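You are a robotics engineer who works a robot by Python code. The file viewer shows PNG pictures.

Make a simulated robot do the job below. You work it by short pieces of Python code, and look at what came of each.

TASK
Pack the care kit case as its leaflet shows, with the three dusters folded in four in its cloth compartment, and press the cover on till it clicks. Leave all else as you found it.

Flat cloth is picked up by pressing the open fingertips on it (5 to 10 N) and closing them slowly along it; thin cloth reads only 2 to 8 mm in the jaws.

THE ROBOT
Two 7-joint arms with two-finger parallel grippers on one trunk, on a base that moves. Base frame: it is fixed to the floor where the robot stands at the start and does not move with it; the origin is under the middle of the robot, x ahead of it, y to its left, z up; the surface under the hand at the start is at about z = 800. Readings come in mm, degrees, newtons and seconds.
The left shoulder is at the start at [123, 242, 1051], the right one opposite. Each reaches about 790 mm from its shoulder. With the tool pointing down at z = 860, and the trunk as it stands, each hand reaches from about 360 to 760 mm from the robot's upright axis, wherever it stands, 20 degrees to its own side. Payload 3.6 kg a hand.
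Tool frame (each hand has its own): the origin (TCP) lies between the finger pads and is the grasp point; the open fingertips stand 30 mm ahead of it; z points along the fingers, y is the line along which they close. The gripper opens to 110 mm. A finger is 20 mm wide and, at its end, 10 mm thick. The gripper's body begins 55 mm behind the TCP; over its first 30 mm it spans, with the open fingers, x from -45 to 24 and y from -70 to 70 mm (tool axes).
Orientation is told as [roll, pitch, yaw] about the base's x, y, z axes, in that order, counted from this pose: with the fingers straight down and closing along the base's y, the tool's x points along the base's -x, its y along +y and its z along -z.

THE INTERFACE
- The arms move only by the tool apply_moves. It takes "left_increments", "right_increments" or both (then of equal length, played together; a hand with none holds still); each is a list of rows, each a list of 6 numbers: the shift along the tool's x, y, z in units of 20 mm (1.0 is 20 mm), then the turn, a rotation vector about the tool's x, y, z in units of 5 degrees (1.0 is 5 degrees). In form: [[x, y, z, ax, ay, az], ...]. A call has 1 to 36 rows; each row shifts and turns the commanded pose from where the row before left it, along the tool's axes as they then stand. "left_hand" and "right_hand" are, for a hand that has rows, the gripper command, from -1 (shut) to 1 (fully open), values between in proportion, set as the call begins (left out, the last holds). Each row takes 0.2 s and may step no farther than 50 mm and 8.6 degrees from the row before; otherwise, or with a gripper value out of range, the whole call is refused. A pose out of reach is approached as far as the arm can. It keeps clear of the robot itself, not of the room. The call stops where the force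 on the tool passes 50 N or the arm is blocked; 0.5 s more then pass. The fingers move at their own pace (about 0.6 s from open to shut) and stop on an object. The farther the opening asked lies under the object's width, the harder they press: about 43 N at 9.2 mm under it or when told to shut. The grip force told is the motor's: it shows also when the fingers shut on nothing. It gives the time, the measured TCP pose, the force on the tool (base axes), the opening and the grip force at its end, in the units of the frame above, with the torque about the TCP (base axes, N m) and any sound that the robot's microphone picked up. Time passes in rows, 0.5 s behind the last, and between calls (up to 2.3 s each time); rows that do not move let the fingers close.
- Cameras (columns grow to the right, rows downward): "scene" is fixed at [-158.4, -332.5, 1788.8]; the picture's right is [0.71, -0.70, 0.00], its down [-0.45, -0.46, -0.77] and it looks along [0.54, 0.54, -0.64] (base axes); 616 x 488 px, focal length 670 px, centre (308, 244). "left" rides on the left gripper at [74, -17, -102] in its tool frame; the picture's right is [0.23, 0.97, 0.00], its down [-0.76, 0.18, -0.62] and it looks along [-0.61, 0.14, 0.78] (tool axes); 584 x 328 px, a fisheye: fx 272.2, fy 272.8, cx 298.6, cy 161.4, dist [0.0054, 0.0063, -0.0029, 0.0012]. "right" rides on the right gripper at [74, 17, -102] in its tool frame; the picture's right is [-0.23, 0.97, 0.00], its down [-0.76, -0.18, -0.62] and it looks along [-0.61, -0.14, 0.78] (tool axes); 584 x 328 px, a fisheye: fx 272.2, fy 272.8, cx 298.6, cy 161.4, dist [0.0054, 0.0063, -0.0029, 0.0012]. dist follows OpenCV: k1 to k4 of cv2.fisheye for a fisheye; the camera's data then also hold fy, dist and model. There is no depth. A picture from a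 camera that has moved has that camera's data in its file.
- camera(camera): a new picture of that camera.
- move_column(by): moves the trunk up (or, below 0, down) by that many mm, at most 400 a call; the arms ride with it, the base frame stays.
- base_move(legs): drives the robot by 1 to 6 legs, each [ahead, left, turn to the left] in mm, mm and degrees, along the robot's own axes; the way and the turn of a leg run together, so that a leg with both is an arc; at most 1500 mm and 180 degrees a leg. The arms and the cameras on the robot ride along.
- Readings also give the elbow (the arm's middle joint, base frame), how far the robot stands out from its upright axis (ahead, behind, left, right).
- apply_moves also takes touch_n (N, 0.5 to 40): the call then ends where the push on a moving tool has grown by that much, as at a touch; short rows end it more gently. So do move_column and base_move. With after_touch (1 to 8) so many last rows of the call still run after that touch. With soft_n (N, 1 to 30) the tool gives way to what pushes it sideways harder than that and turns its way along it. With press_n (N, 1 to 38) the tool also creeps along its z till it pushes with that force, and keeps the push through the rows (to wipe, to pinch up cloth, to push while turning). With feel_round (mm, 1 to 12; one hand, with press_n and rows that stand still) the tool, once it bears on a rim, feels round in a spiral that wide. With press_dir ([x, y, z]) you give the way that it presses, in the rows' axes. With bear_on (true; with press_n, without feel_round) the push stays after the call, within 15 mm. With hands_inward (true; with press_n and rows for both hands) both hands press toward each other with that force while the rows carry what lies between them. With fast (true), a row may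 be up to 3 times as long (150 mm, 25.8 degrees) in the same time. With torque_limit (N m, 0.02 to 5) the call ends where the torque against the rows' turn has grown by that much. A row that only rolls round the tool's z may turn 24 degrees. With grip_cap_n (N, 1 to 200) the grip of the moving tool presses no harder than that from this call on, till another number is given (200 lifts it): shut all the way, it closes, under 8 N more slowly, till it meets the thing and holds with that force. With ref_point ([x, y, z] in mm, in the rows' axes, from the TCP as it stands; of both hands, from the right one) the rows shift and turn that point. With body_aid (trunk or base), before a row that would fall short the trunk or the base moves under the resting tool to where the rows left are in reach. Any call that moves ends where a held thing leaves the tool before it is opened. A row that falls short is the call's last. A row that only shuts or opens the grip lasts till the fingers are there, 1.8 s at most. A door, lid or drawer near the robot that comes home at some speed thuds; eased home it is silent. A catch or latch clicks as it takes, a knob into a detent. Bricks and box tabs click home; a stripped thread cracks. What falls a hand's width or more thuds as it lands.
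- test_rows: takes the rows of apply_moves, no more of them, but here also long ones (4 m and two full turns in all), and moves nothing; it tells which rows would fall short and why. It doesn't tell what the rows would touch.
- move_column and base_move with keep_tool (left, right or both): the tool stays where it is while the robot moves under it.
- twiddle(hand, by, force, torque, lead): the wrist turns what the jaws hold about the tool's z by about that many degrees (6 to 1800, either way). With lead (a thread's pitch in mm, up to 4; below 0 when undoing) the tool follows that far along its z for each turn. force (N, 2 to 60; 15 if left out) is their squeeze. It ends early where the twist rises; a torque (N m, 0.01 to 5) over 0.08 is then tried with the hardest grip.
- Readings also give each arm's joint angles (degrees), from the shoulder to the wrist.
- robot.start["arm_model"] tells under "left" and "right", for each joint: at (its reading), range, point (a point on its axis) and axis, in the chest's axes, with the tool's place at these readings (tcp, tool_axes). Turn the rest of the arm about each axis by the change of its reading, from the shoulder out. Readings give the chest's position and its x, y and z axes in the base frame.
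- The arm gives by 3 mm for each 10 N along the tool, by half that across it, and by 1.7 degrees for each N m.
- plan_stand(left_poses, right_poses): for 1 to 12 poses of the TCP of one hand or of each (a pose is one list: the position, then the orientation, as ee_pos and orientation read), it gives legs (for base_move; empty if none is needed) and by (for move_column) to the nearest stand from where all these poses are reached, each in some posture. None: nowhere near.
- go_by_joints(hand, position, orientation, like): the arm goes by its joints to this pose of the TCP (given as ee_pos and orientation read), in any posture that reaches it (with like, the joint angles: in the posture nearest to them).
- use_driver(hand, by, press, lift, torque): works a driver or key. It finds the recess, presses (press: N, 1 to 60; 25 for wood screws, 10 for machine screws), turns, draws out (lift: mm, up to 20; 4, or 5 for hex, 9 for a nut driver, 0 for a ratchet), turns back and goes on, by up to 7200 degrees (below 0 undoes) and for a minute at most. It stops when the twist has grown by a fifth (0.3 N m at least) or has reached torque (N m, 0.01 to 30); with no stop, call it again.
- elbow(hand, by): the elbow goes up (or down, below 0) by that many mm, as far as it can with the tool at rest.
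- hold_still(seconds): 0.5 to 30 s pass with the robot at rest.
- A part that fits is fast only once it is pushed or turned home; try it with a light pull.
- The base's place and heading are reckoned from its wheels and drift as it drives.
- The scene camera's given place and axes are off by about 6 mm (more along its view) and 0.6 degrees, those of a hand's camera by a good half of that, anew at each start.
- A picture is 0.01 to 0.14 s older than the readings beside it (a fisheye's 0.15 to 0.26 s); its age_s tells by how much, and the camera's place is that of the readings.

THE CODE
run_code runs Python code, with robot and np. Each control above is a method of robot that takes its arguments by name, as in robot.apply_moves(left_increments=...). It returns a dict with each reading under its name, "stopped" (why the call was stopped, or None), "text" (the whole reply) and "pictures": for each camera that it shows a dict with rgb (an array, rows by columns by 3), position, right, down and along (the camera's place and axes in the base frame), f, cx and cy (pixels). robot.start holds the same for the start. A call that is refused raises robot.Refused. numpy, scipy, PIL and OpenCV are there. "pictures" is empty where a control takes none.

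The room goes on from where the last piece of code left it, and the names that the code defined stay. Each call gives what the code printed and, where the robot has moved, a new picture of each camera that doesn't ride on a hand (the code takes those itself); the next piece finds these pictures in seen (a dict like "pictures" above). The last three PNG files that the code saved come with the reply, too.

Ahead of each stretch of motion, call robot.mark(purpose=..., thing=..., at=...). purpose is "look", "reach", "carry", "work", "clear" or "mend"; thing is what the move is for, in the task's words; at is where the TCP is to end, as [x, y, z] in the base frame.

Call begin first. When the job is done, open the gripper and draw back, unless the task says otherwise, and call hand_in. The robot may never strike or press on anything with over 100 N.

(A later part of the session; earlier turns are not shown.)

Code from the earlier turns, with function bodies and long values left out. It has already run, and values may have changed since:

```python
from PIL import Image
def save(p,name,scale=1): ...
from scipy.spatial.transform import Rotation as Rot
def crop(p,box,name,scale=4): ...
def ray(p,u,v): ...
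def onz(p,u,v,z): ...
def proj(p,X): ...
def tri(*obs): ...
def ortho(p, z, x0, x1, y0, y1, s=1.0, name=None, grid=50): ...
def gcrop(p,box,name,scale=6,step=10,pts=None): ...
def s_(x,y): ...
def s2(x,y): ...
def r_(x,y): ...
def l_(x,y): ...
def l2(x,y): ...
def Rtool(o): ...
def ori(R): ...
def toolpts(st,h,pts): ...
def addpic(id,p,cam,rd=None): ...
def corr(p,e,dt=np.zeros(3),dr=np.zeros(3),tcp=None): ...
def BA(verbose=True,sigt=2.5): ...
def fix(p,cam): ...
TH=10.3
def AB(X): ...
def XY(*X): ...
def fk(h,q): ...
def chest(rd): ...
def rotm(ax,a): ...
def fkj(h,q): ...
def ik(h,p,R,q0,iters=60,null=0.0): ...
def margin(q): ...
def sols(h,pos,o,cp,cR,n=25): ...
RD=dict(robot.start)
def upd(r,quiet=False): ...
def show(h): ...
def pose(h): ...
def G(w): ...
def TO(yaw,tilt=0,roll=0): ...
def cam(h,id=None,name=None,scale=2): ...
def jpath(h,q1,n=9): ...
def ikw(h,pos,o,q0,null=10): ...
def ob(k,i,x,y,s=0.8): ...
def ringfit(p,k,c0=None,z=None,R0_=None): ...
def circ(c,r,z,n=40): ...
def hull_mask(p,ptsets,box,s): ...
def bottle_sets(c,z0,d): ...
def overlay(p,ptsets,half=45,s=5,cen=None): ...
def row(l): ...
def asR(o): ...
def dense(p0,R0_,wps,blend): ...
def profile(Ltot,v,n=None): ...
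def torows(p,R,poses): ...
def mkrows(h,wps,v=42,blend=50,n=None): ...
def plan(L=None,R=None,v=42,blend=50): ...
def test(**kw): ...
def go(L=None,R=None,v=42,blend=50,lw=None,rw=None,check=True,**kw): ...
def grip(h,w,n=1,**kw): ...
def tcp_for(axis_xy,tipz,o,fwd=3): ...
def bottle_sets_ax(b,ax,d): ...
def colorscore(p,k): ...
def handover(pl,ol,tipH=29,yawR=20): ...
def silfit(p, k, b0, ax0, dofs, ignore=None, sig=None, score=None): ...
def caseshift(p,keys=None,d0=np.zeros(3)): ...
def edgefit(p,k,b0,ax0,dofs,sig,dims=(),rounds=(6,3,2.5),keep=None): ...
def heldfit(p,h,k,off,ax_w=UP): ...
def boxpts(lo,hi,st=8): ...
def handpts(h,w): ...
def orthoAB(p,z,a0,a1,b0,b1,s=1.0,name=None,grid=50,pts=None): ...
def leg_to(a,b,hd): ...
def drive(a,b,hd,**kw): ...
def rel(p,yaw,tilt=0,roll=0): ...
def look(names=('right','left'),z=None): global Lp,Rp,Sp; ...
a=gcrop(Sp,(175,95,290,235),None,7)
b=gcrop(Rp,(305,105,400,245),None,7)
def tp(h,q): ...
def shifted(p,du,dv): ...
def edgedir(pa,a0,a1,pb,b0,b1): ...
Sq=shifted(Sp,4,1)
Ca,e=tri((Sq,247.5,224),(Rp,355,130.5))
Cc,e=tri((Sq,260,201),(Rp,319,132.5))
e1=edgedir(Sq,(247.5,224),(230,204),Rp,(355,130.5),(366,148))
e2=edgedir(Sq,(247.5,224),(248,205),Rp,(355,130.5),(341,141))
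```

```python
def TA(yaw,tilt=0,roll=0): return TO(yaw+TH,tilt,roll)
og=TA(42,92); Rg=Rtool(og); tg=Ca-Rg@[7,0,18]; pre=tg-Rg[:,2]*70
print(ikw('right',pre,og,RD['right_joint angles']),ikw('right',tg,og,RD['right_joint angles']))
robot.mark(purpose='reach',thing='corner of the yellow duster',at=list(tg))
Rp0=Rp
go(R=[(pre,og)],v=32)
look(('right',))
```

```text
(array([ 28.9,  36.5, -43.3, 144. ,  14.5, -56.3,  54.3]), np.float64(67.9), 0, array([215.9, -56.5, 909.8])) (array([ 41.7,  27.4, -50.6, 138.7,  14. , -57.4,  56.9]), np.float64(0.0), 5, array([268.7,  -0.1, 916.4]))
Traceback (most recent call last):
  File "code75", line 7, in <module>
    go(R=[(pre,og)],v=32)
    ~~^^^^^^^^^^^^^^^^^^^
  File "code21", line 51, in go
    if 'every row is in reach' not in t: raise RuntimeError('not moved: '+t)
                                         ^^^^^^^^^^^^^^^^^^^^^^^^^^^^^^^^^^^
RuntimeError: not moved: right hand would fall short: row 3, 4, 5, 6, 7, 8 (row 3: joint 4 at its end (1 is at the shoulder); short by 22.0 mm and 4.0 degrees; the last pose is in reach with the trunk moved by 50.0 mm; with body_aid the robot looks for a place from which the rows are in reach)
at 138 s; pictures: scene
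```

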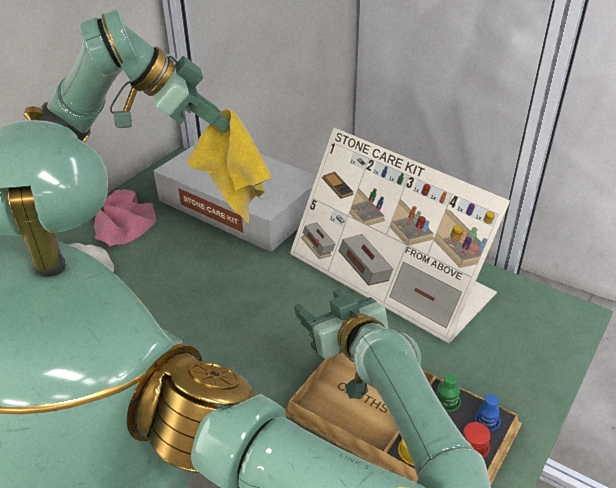

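```python
pL,RL=pose('left'); Rz=Rot.from_euler('z',20,degrees=True).as_matrix()
pL2=pL+XY(80,35,0); RL2=Rz@RL; Ca2=pL2+Rz@(Ca-pL)
og=TA(62,90); Rg=Rtool(og); tg=Ca2-Rg@[7,0,18]; pre=tg-Rg[:,2]*70
print(ikw('right',pre,og,RD['right_joint angles']),ikw('right',tg,og,RD['right_joint angles']))
robot.mark(purpose='reach',thing='corner of the yellow duster',at=list(tg))
go(L=[(pL2,RL2)],R=[(pre,og)],v=30)
look(('right',)); print(proj(Rp,Ca2),proj(Sp,Ca2))
gcrop(Sp,(215,80,345,240),'a.png',6);
```

```text
(array([ 65.8,  44.6, -62.6, 118.4,  58.1, -14.9,  18.6]), np.float64(0.0), 26, array([ 321.3,  -69.4, 1027. ])) (array([ 69.4,  31.7, -65. , 107.6,  52. , -17.4,  23.1]), np.float64(0.0), 36, array([ 350.9,   -4. , 1019.4]))
t 140.7 stopped: None
  | left joints allow a turn about the tool's z of: [280.0, -90.0]
  | right joints allow a turn about the tool's z of: [180.0, -360.0]
left pos [477.2, 498.1, 1279.7] ori [0.3, -44.7, -9.7] F [1.5, -0.5, -1.2] w 2.4 gf 43.3 
   q [108.7, 21.9, -48.1, 98.4, 116.5, -135.1, 95.5] elb [271.1, 714.0, 1214.0]
right pos [475.8, 380.3, 1079.6] ori [-62.2, -90.0, 134.6] F [0.2, 0.2, 0.0] w 60.0 gf 0.0 
   q [65.3, 44.3, -61.6, 118.6, 59.5, -15.7, 17.4] elb [320.9, -68.2, 1024.0]
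[301.8  74.2] [258.5 190.3]
at 141 s; pictures: scene, right.png, a.png
```

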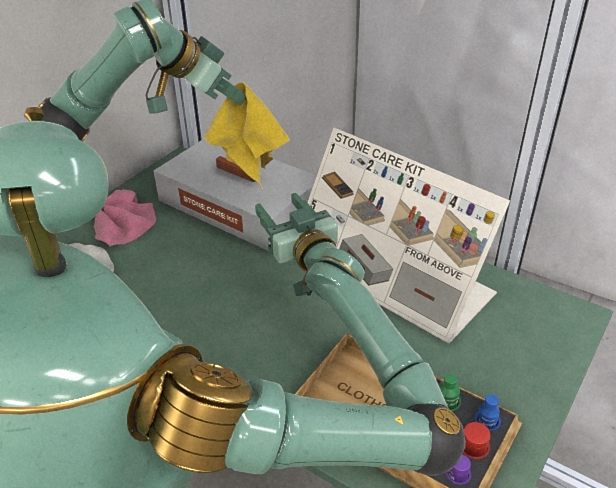

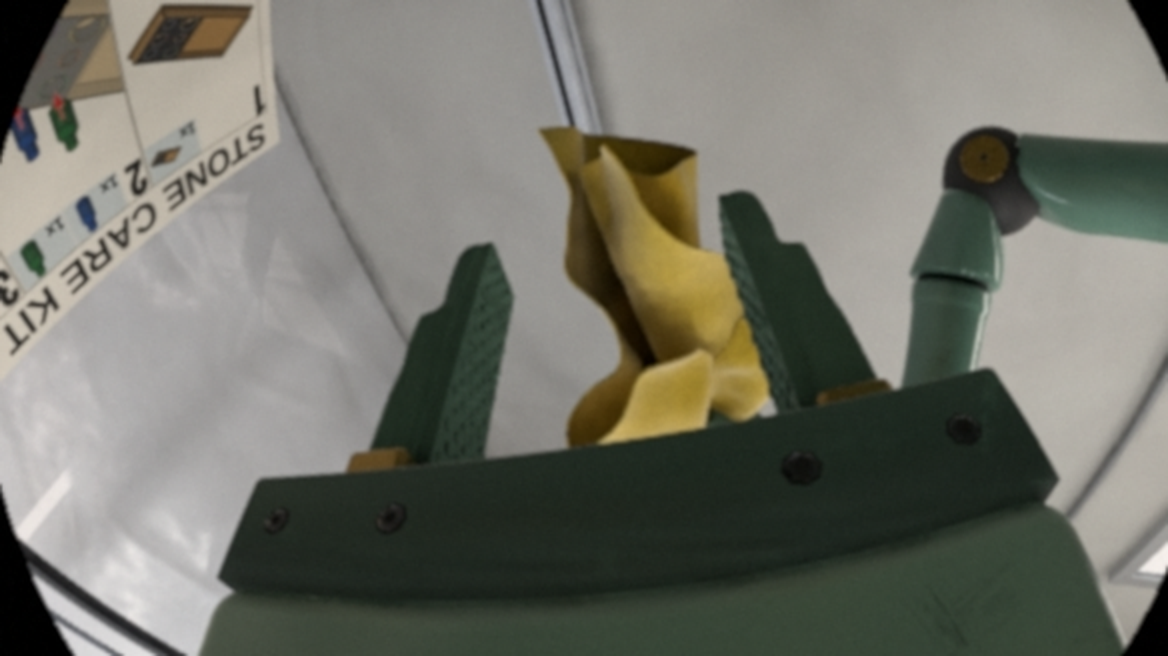

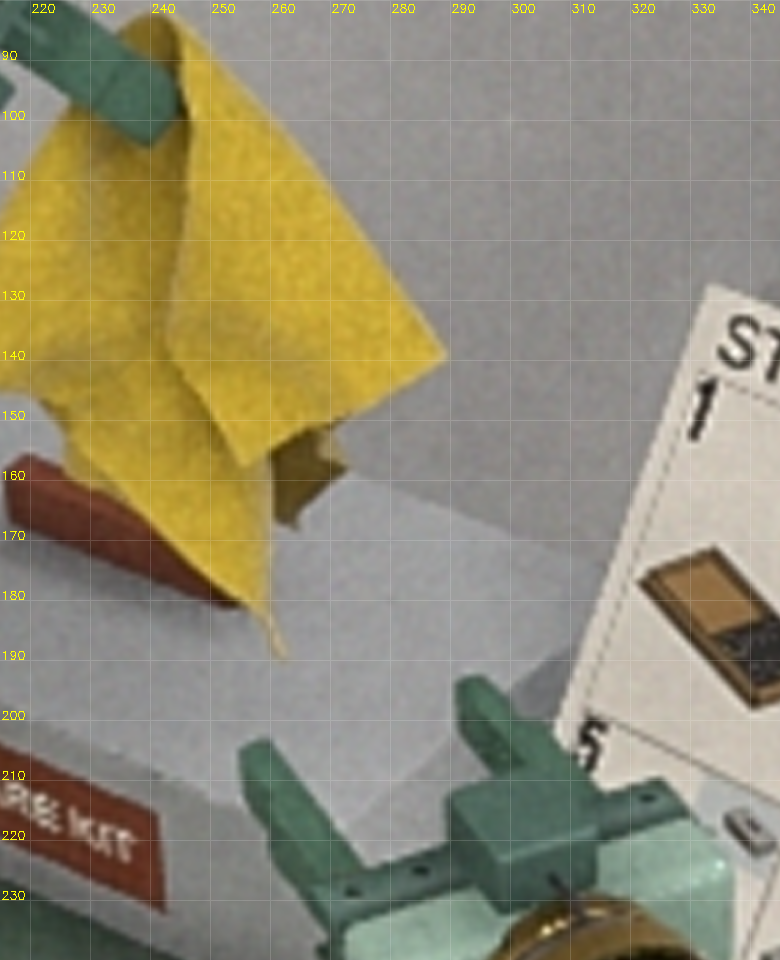

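```python
X,e=tri((shifted(Sp,4,0),262.3,190),(Rp,302,72.8)); pR,RR_=pose('right'); print(RR_.T@(X-pR),e)
Rp1=Rp
tg=X-RR_@[8,0,18]
go(R=[(tg,og)],v=20,rw=44)
look(('right',)); pR,RR_=pose('right'); print(proj(Rp,X))
Image.fromarray(np.hstack([gcrop(Sp,(230,130,330,240),None,6),gcrop(Rp,(250,70,360,180),None,6,pts=proj(Rp,X))])).save('a.png')
```

```text
[ 7.7 -0.4 88.6] [0.29979606839059886, 0.32181849953693625]
t 142.8 stopped: None
  | right joints allow a turn about the tool's z of: [180.0, -360.0]
right pos [498.1, 446.9, 1079.1] ori [-68.4, -89.8, 140.8] F [0.2, 0.0, 0.1] w 43.8 gf 0.0 
   q [67.6, 30.8, -62.3, 107.6, 56.5, -19.4, 18.0] elb [347.9, -0.0, 1010.9]
[305.4 123.2]
at 143 s; pictures: scene, right.png, a.png
```

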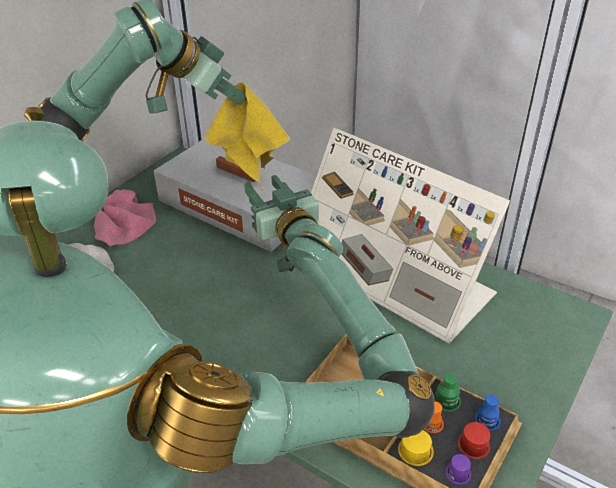

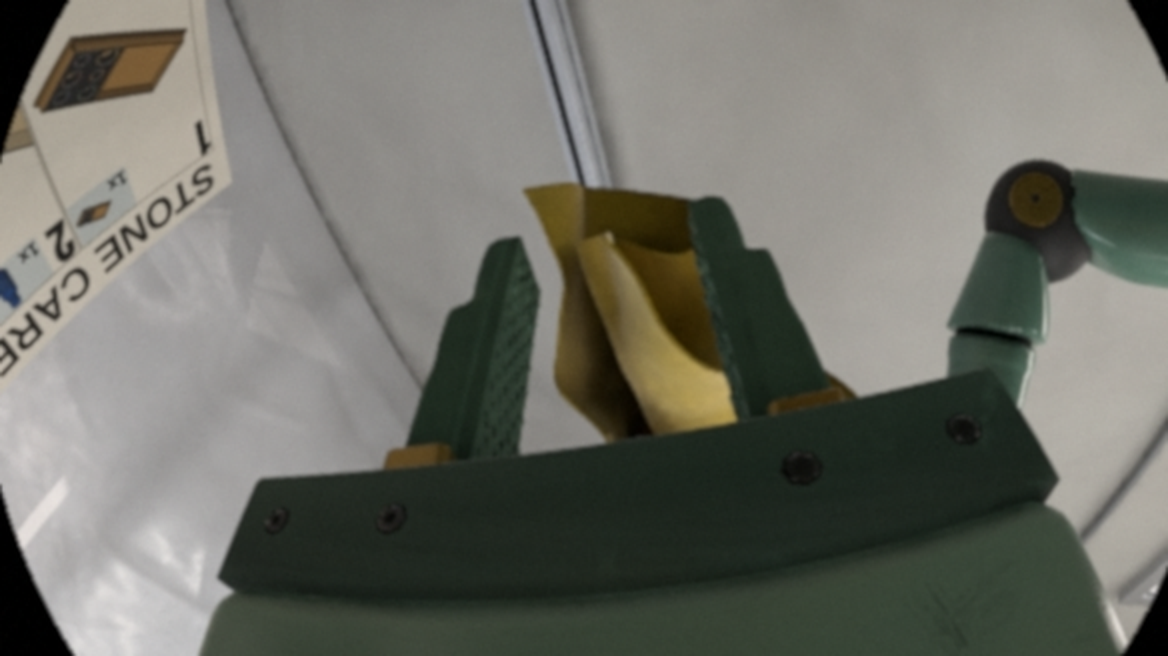

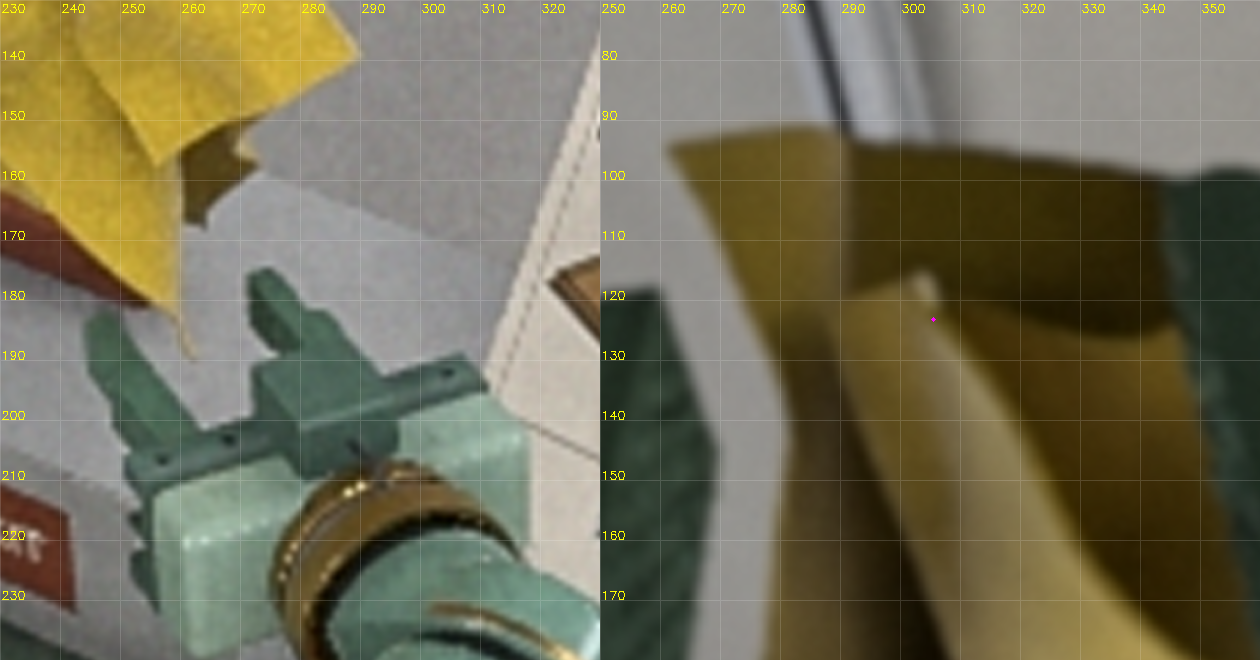

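```python
X,e=tri((Rp1,302,72.8),(Rp,304,115.3)); print(RR_.T@(X-pR),e)
pr=proj(Sp,tp('right',[[-9.3,22,30],[-9.3,-22,30]])); print(pr)
du=np.mean(np.array([[249,182],[272,174.7]])-pr,0); print(du)
X2,e=tri((shifted(Sp,*du),262.3,190),(Rp,304,115.3)); print(RR_.T@(X2-pR),e)
```

```text
[-0.9 -1.  41.6] [0.3459213538302152, 0.3467975422926861]
[[244.5 182.8]
 [266.1 176.4]]
[ 5.2 -1.2]
[10.6  1.5 20.4] [0.6481581768782788, 0.6590413900211523]
at 143 s; pictures: none, as the robot has not moved
```

```python
grip('right',0,4)
look(('right',))
Image.fromarray(np.hstack([gcrop(Sp,(230,130,330,240),None,6),gcrop(Rp,(250,70,360,180),None,6)])).save('a.png')
```

```text
t 144.2 stopped: None
  | right joints allow a turn about the tool's z of: [180.0, -360.0]
right pos [497.8, 446.7, 1079.8] ori [-45.5, -89.9, 117.8] F [0.1, 0.1, 0.2] w 1.8 gf 43.0 
   q [67.5, 30.8, -62.1, 107.8, 56.5, -19.7, 18.3] elb [347.9, -0.0, 1010.9]
at 144 s; pictures: scene, right.png, a.png
```

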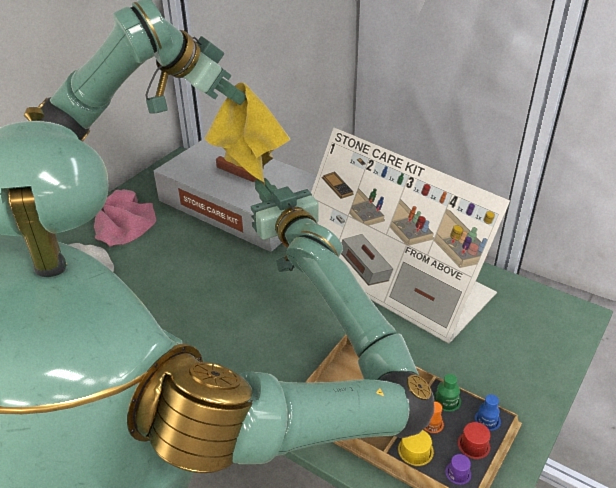

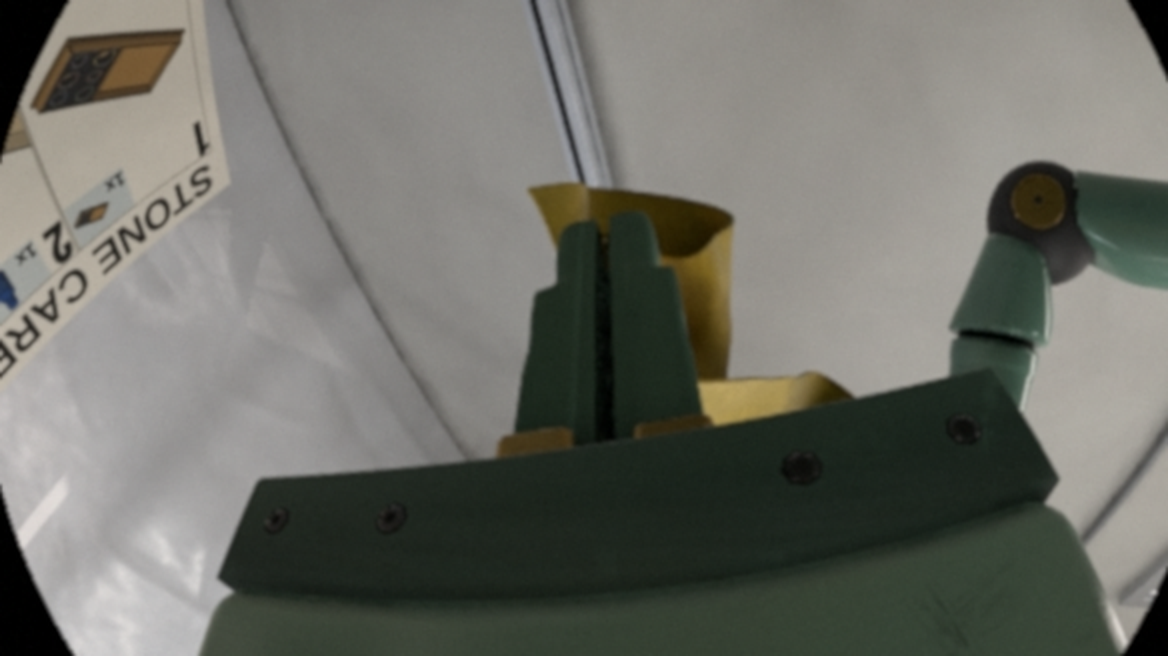

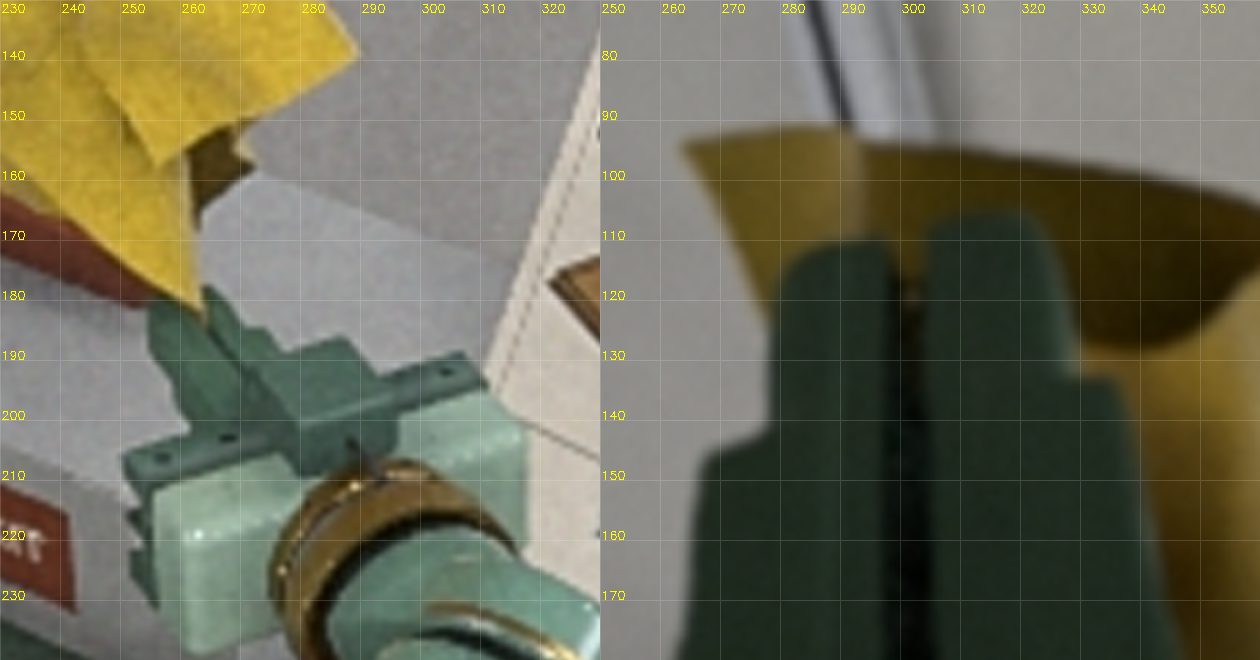

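```python
WR=[(XY(525,275,1170),TA(68,62)),(XY(500,250,1265),TA(75,30))]
WL=[(XY(535,435,1260),TA(-40,48)),(XY(505,440,1205),TA(-62,52))]
robot.mark(purpose='carry',thing='yellow duster',at=list(WR[-1][0]))
go(L=WL,R=WR,v=30,blend=80)
look(())
gcrop(Sp,(160,70,350,290),'a.png',5,50);
```

```text
t 147.5 stopped: None
  | left joints allow a turn about the tool's z of: [240.0, -140.0]
  | right joints allow a turn about the tool's z of: [160.0, -240.0]
left pos [418.6, 522.6, 1205.8] ori [-0.6, -52.3, -51.3] F [2.9, -4.4, 1.1] w 2.4 gf 42.3 
   q [76.8, 26.6, -18.0, 114.4, 126.6, -126.5, 51.0] elb [244.0, 746.0, 1065.1]
right pos [447.2, 336.0, 1263.2] ori [0.4, -29.9, 85.0] F [-0.4, 3.2, -1.9] w 1.8 gf 43.0 
   q [129.3, 30.9, -79.3, 87.4, 154.0, -103.6, 23.2] elb [348.0, 2.0, 1294.0]
at 149 s; pictures: scene, a.png
```

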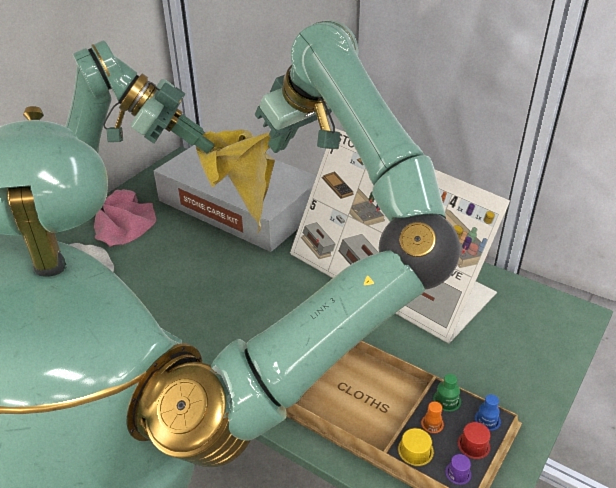

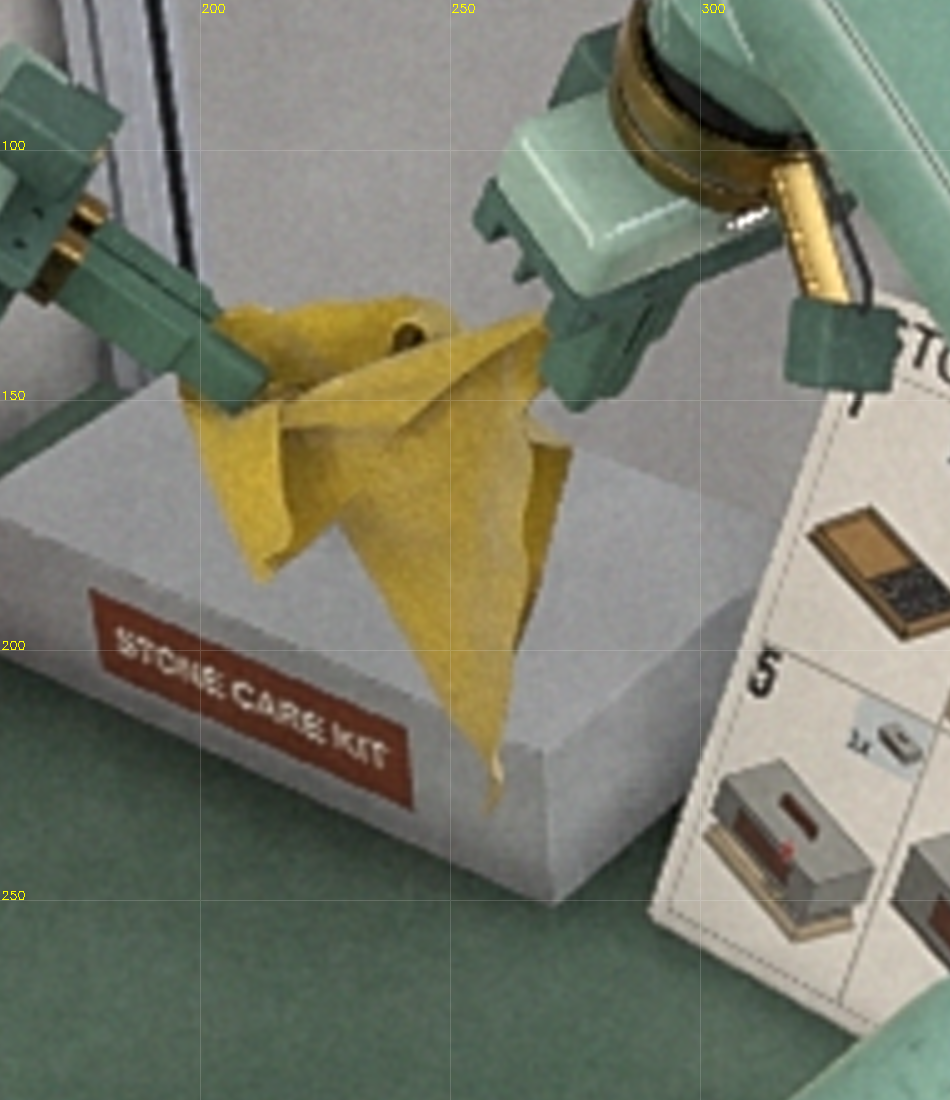

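```python
pL,RL=pose('left')
robot.mark(purpose='reach',thing='second corner of the yellow duster',at=list(XY(490,480,1010)))
grip('left',50,1)
go(L=[(pL-RL[:,2]*50+XY(0,30,0),None),(XY(480,490,1010),TA(-78,68))],v=34,blend=60)
look(('left','right'))
gcrop(Sp,(210,100,330,320),'a.png',5,10);
```

```text
t 149.7 stopped: None
  | left joints allow a turn about the tool's z of: [240.0, -140.0]
left pos [418.2, 522.5, 1205.6] ori [-0.4, -52.4, -51.8] F [2.8, -1.2, -0.8] w 50.1 gf 0.1 
   q [76.7, 26.7, -17.9, 114.5, 126.6, -126.3, 50.6] elb [244.0, 746.0, 1065.1]
t 153.0 stopped: None
  | left joints allow a turn about the tool's z of: [200.0, -220.0]
left pos [384.7, 570.1, 1009.8] ori [0.7, -67.8, -68.4] F [2.9, -1.5, -1.0] w 50.1 gf 0.0 
   q [31.5, 12.1, 12.4, 117.1, 130.3, -131.4, 6.3] elb [122.1, 662.8, 878.9]
at 155 s; pictures: scene, left.png, right.png, a.png
```

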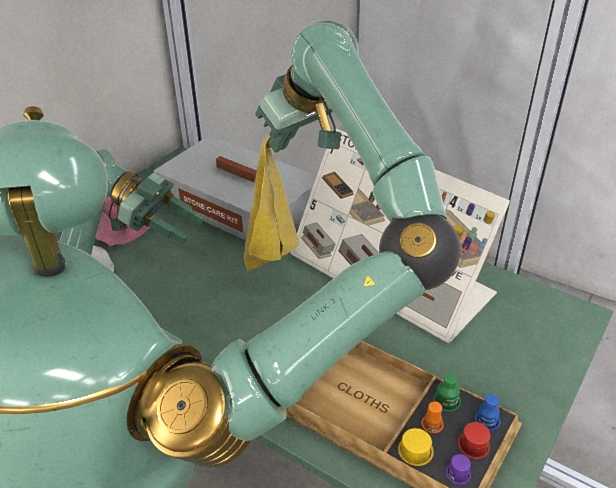

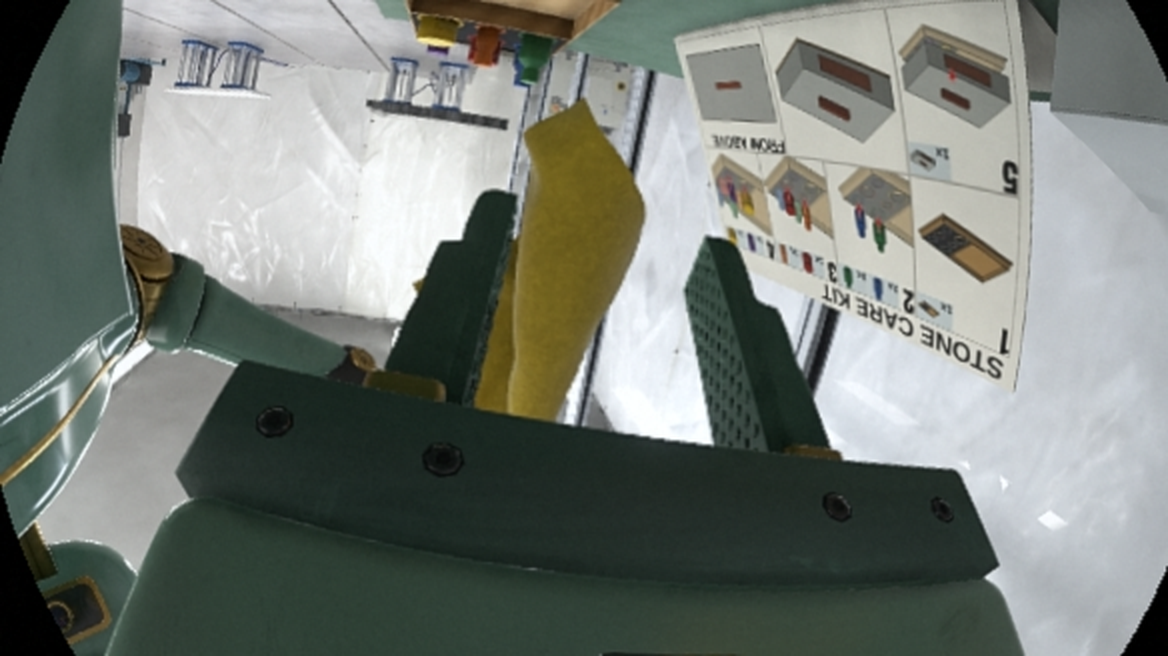

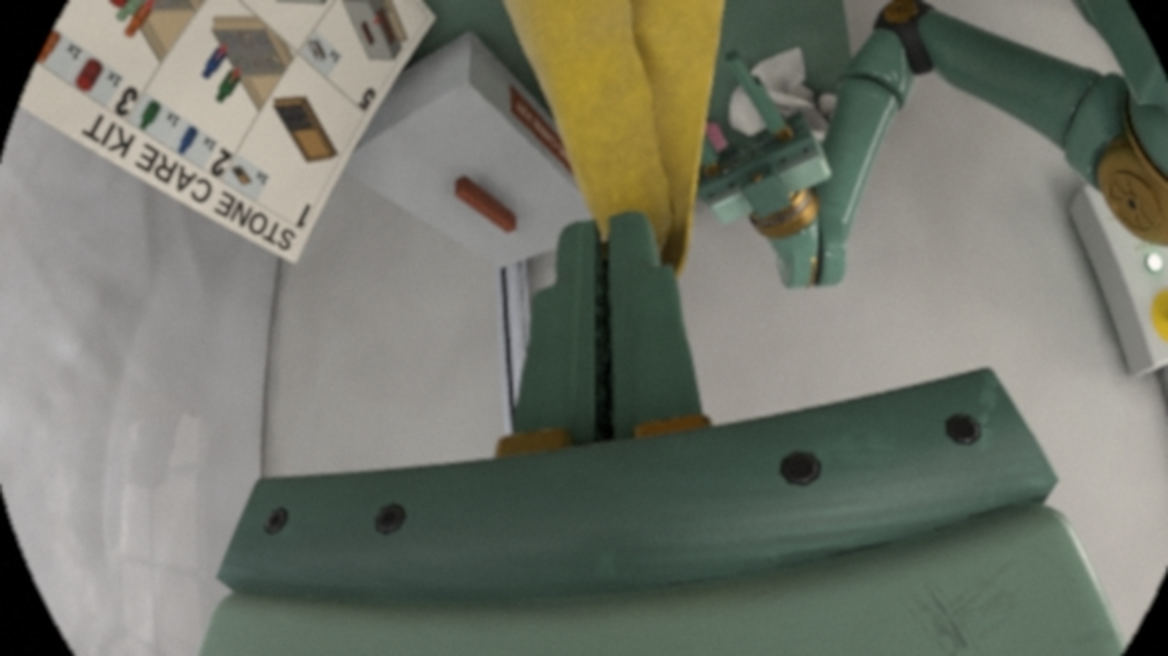

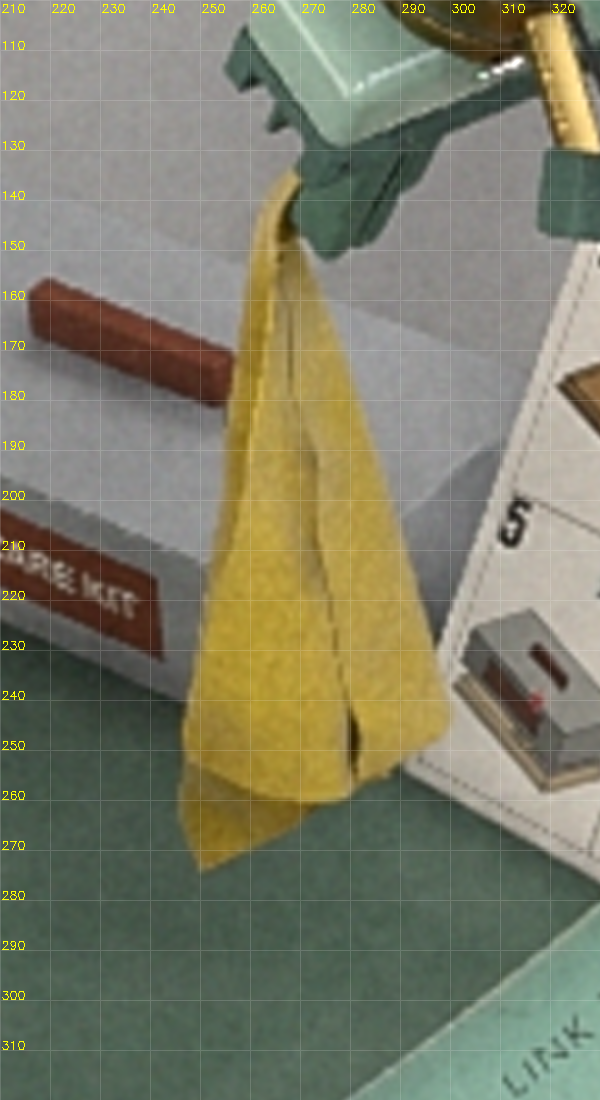

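```python
def onb(p,u,v,b):
    c=AB(p['position']); d=AB(ray(p,u,v)); return c+d*(b-c[1])/d[1]
for q in[(536,103),(544,93),(566,187),(584,170)]: print('box',onb(Rp,*q,958),onb(Rp,*q,900))
for q in[(565,53),(580,53),(567,105)]: print('box0',onb(Rp0,*q,958),onb(Rp0,*q,900))
pin=tp('right',[-5,0,22]); print(AB(pin), proj(Sp,tp('right',[[9.3,11,30],[-9.3,11,30]])))
Sq=shifted(Sp,2,1)
for s,l in[((250,274),(291.5,49.5)),((281,258),(208,143.5)),((247,253),(208,143.5)),((245.5,260),(262.5,66)),((300,245),(323,105)),((288,255),(208,143.5))]:
    X,e=tri((Sq,*s),(Lp,*l)); print(s,l,AB(X),np.round(e,1),round(np.linalg.norm(X-pin)))
gcrop(Lp,(190,30,350,230),'a.png',5);
```

```text
box [ -23.5  958.  1000.3] [  10.9  900.  1022.5]
box [-72.7 958.  975.8] [-34.8 900.  999.7]
box [ -12.3  958.  1278.1] [  21.3  900.  1280.5]
box [-100.3  958.  1251.2] [ -60.4  900.  1255.5]
box0 [ -24.1  958.  1018.2] [  -0.7  900.  1016.7]
box0 [ -81.3  958.  1018.3] [ -54.4  900.  1016.8]
box0 [ -22.8  958.  1180.8] [   0.5  900.  1169.1]
[ 504.2  264.8 1247.7] [[272.6 153.2]
 [266.  144. ]]
(250, 274) (291.5, 49.5) [500.6 339.9 940.8] [4.1 4.1] 316
(281, 258) (208, 143.5) [ 437.9  215.3 1080.9] [1. 1.] 186
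(247, 253) (208, 143.5) [ 437.   286.5 1061. ] [2.6 2.6] 200
(245.5, 260) (262.5, 66) [484.8 340.8 971.4] [8.3 8.3] 287
(300, 245) (323, 105) [573.2 274.8 991.9] [3.9 3.9] 265
(288, 255) (208, 143.5) [ 440.1  203.5 1086.8] [2.5 2.5] 184
at 155 s; pictures: a.png
```

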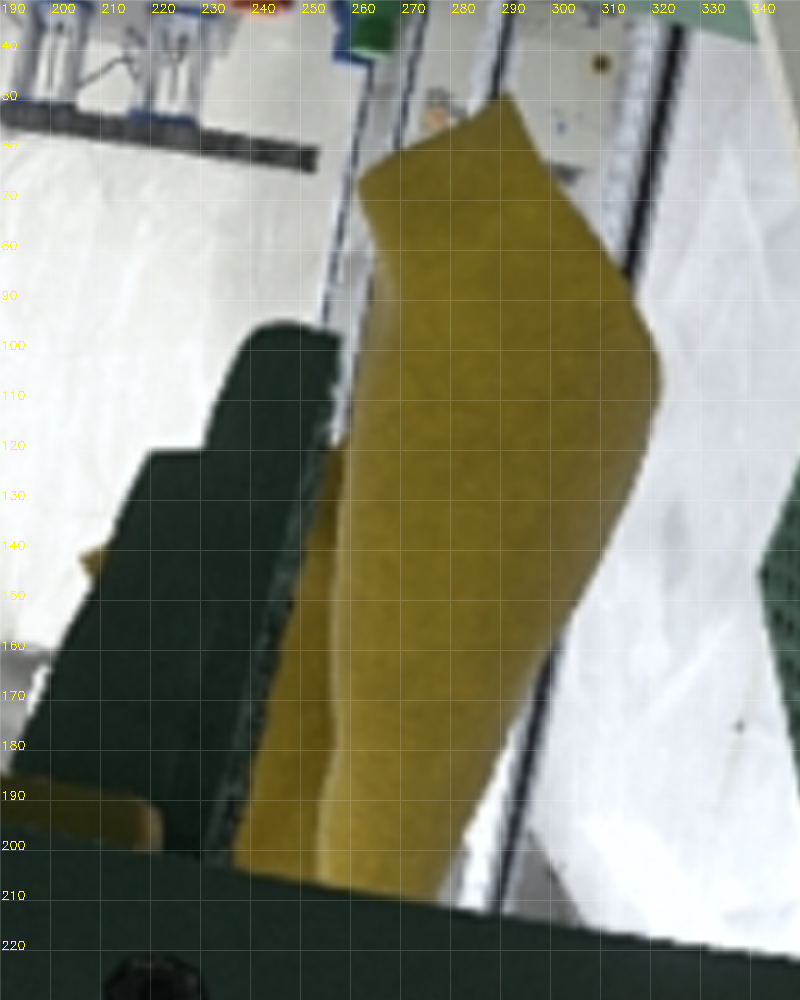

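```python
pts=proj(Sp,tp('left',[[x,y,30] for x in(-9.3,9.3) for y in(-34,-25,25,34)])); print(pts)
gcrop(Sp,(160,190,310,290),'a.png',9,10,pts=pts)
for z in range(980,1140,20):
    X=onz(Sq,281,257.5,z); print(AB(X),round(np.linalg.norm(X-pin)),proj(Lp,X),proj(Rp,X))
```

```text
[[182.5 235.9]
 [185.  233.1]
 [198.2 217.9]
 [200.5 215.3]
 [180.5 242.1]
 [182.9 239.3]
 [196.1 224.2]
 [198.4 221.5]]
[530.4 288.6 980. ] 270 [295.3  87.4] [265.6 -38.2]
[ 512.   274.1 1000. ] 248 [274.8  99.7] [273.6 -47.5]
[ 493.6  259.6 1020. ] 228 [255.8 111.5] [283.2 -58.2]
[ 475.2  245.1 1040. ] 211 [238.3 122.6] [294.8 -70.7]
[ 456.8  230.6 1060. ] 197 [222.4 132.9] [309.  -85.2]
[ 438.4  216.  1080. ] 187 [208.  142.6] [ 326.7 -102.1]
[ 420.   201.5 1100. ] 181 [194.9 151.5] [ 348.7 -121.7]
[ 401.6  187.  1120. ] 181 [183.1 159.6] [ 376.5 -144.3]
at 155 s; pictures: a.png
```

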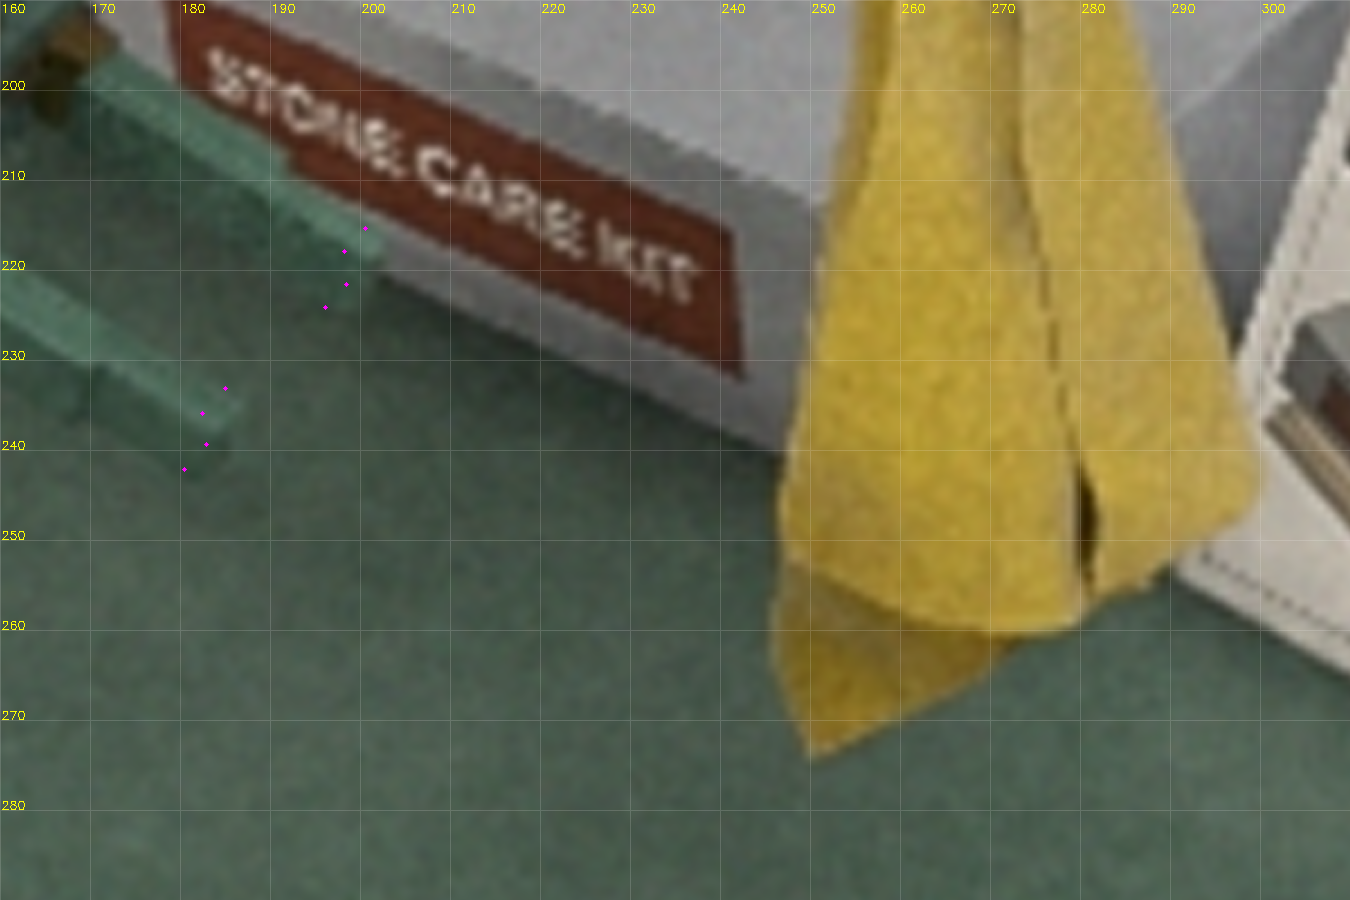

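```python
qr=RD['right_joint angles']; ql=RD['left_joint angles']
for yaw,tilt,z in[(-15,30,1265),(-15,40,1265),(0,35,1250),(-30,40,1250)]:
    o=TA(yaw,tilt); t=XY(570,280,z-17)-Rtool(o)@[-5,0,22]
    print(yaw,tilt,ikw('right',t,o,qr)); test(R=[(t,o)])
print(ikw('left',XY(440,450,1050),TA(-52,72),ql))
```

```text
-15 30 (array([ 139.5,    8.4,  -93. ,   74.5,  138.6, -121.2,  120. ]), np.float64(0.0), 25, array([ 326.2,  118.4, 1349.1]))
15 rows: every row is in reach
-15 40 (array([ 140.8,   10.1,  -94.3,   84.1,  128.5, -117. ,  124.4]), np.float64(0.0), 29, array([ 323.4,  108.4, 1353.4]))
15 rows: every row is in reach
0 35 (array([ 134.1,   16.1,  -86.8,   87.8,  126.1, -113.3,  108.6]), np.float64(0.0), 36, array([ 344.9,   79.6, 1324.8]))
13 rows: every row is in reach
-30 40 (array([ 144.3,    2.8, -103.2,   77.5,  136.1, -120. ,  137.4]), np.float64(0.0), 26, array([ 307.7,  145.3, 1364.9]))
17 rows: every row is in reach
(array([ 21.1,  32.9,  -4.8, 144. ,  83.3, -80.1,  21. ]), np.float64(13.5), 0, array([ 48.2, 747.4, 899. ]))
at 158 s; pictures: scene
```

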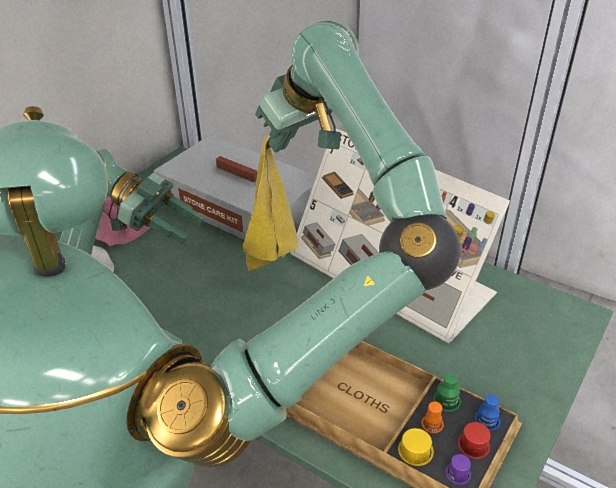

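```python
robot.mark(purpose='reach',thing='second corner of the yellow duster',at=list(XY(520,330,1030)))
upd(robot.elbow(hand='left',by=120)); show('left')
o=TA(-15,35); t=XY(575,280,1245)-Rtool(o)@[-5,0,22]
go(L=[(XY(470,455,1040),TA(-58,70))],R=[(t,o)],v=36)
look(('left',))
gcrop(Sp,(200,100,340,300),'a.png',5,10);
```

```text
t 159.9 stopped: None
left pos [385.0, 570.1, 1010.0] ori [0.1, -67.6, -67.4] F [2.8, -1.6, -1.1] w 50.1 gf 0.0 
   q [35.9, 55.4, -22.3, 117.2, 128.2, -67.6, -27.3] elb [60.0, 833.9, 996.1]
t 164.1 stopped: None
  | left joints allow a turn about the tool's z of: [180.0, -160.0]
  | right joints allow a turn about the tool's z of: [80.0, -320.0]
left pos [380.8, 531.8, 1039.4] ori [0.6, -69.9, -48.5] F [2.8, -1.3, -1.6] w 50.1 gf 0.0 
   q [34.3, 55.9, -23.7, 135.6, 87.2, -52.1, 10.4] elb [55.0, 834.0, 995.1]
right pos [498.5, 380.2, 1260.2] ori [0.1, -35.3, -4.7] F [0.3, -0.3, 0.0] w 1.8 gf 43.0 
   q [152.0, 6.5, -111.7, 79.3, 138.5, -99.3, 109.8] elb [283.9, 119.9, 1392.1]
at 164 s; pictures: scene, left.png, a.png
```

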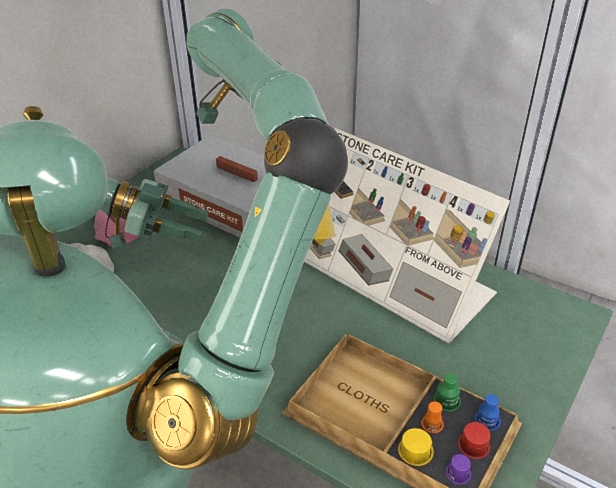

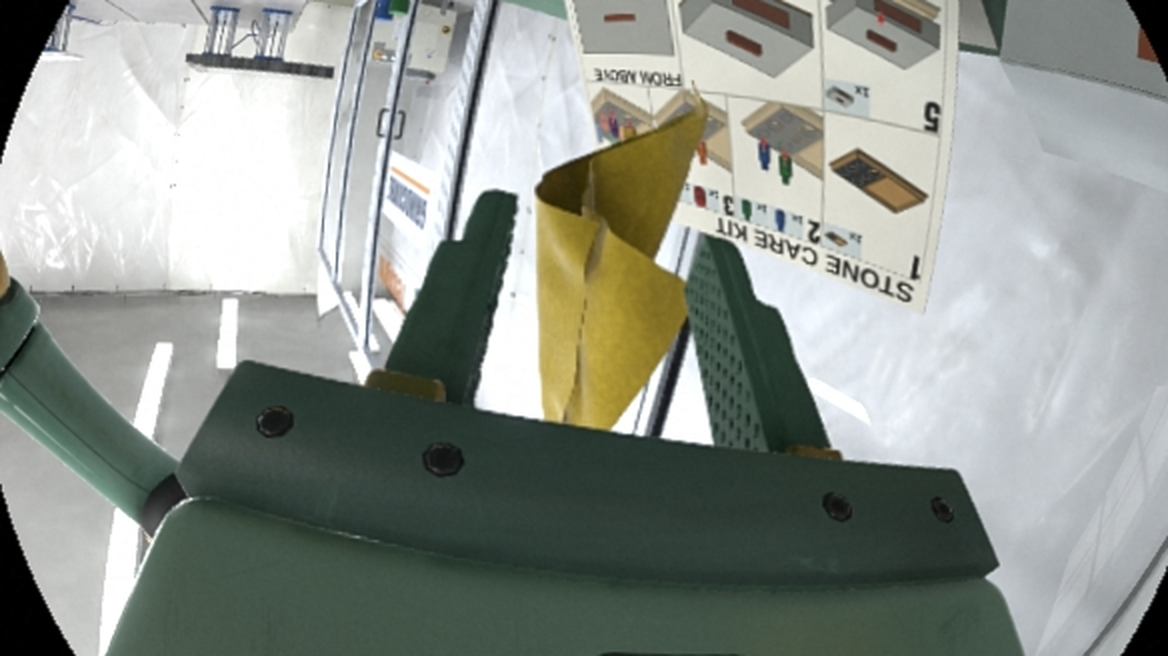

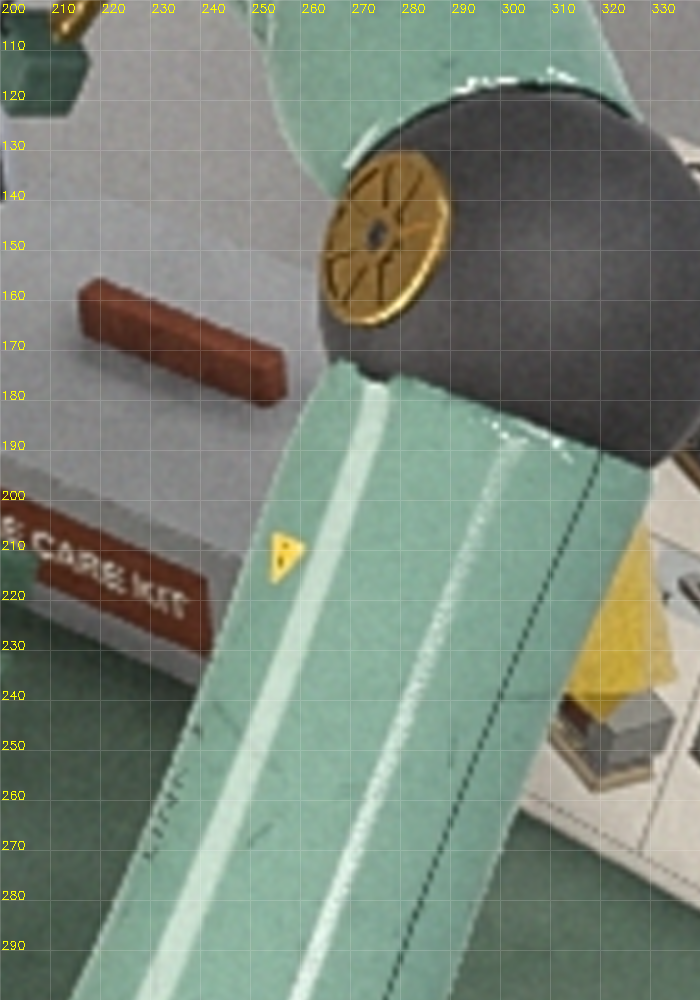

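```python
gcrop(Lp,(250,30,370,225),'a.png',6,10); save(Rp,'right.png',2)
```

```text
at 164 s; pictures: a.png, right.png
```

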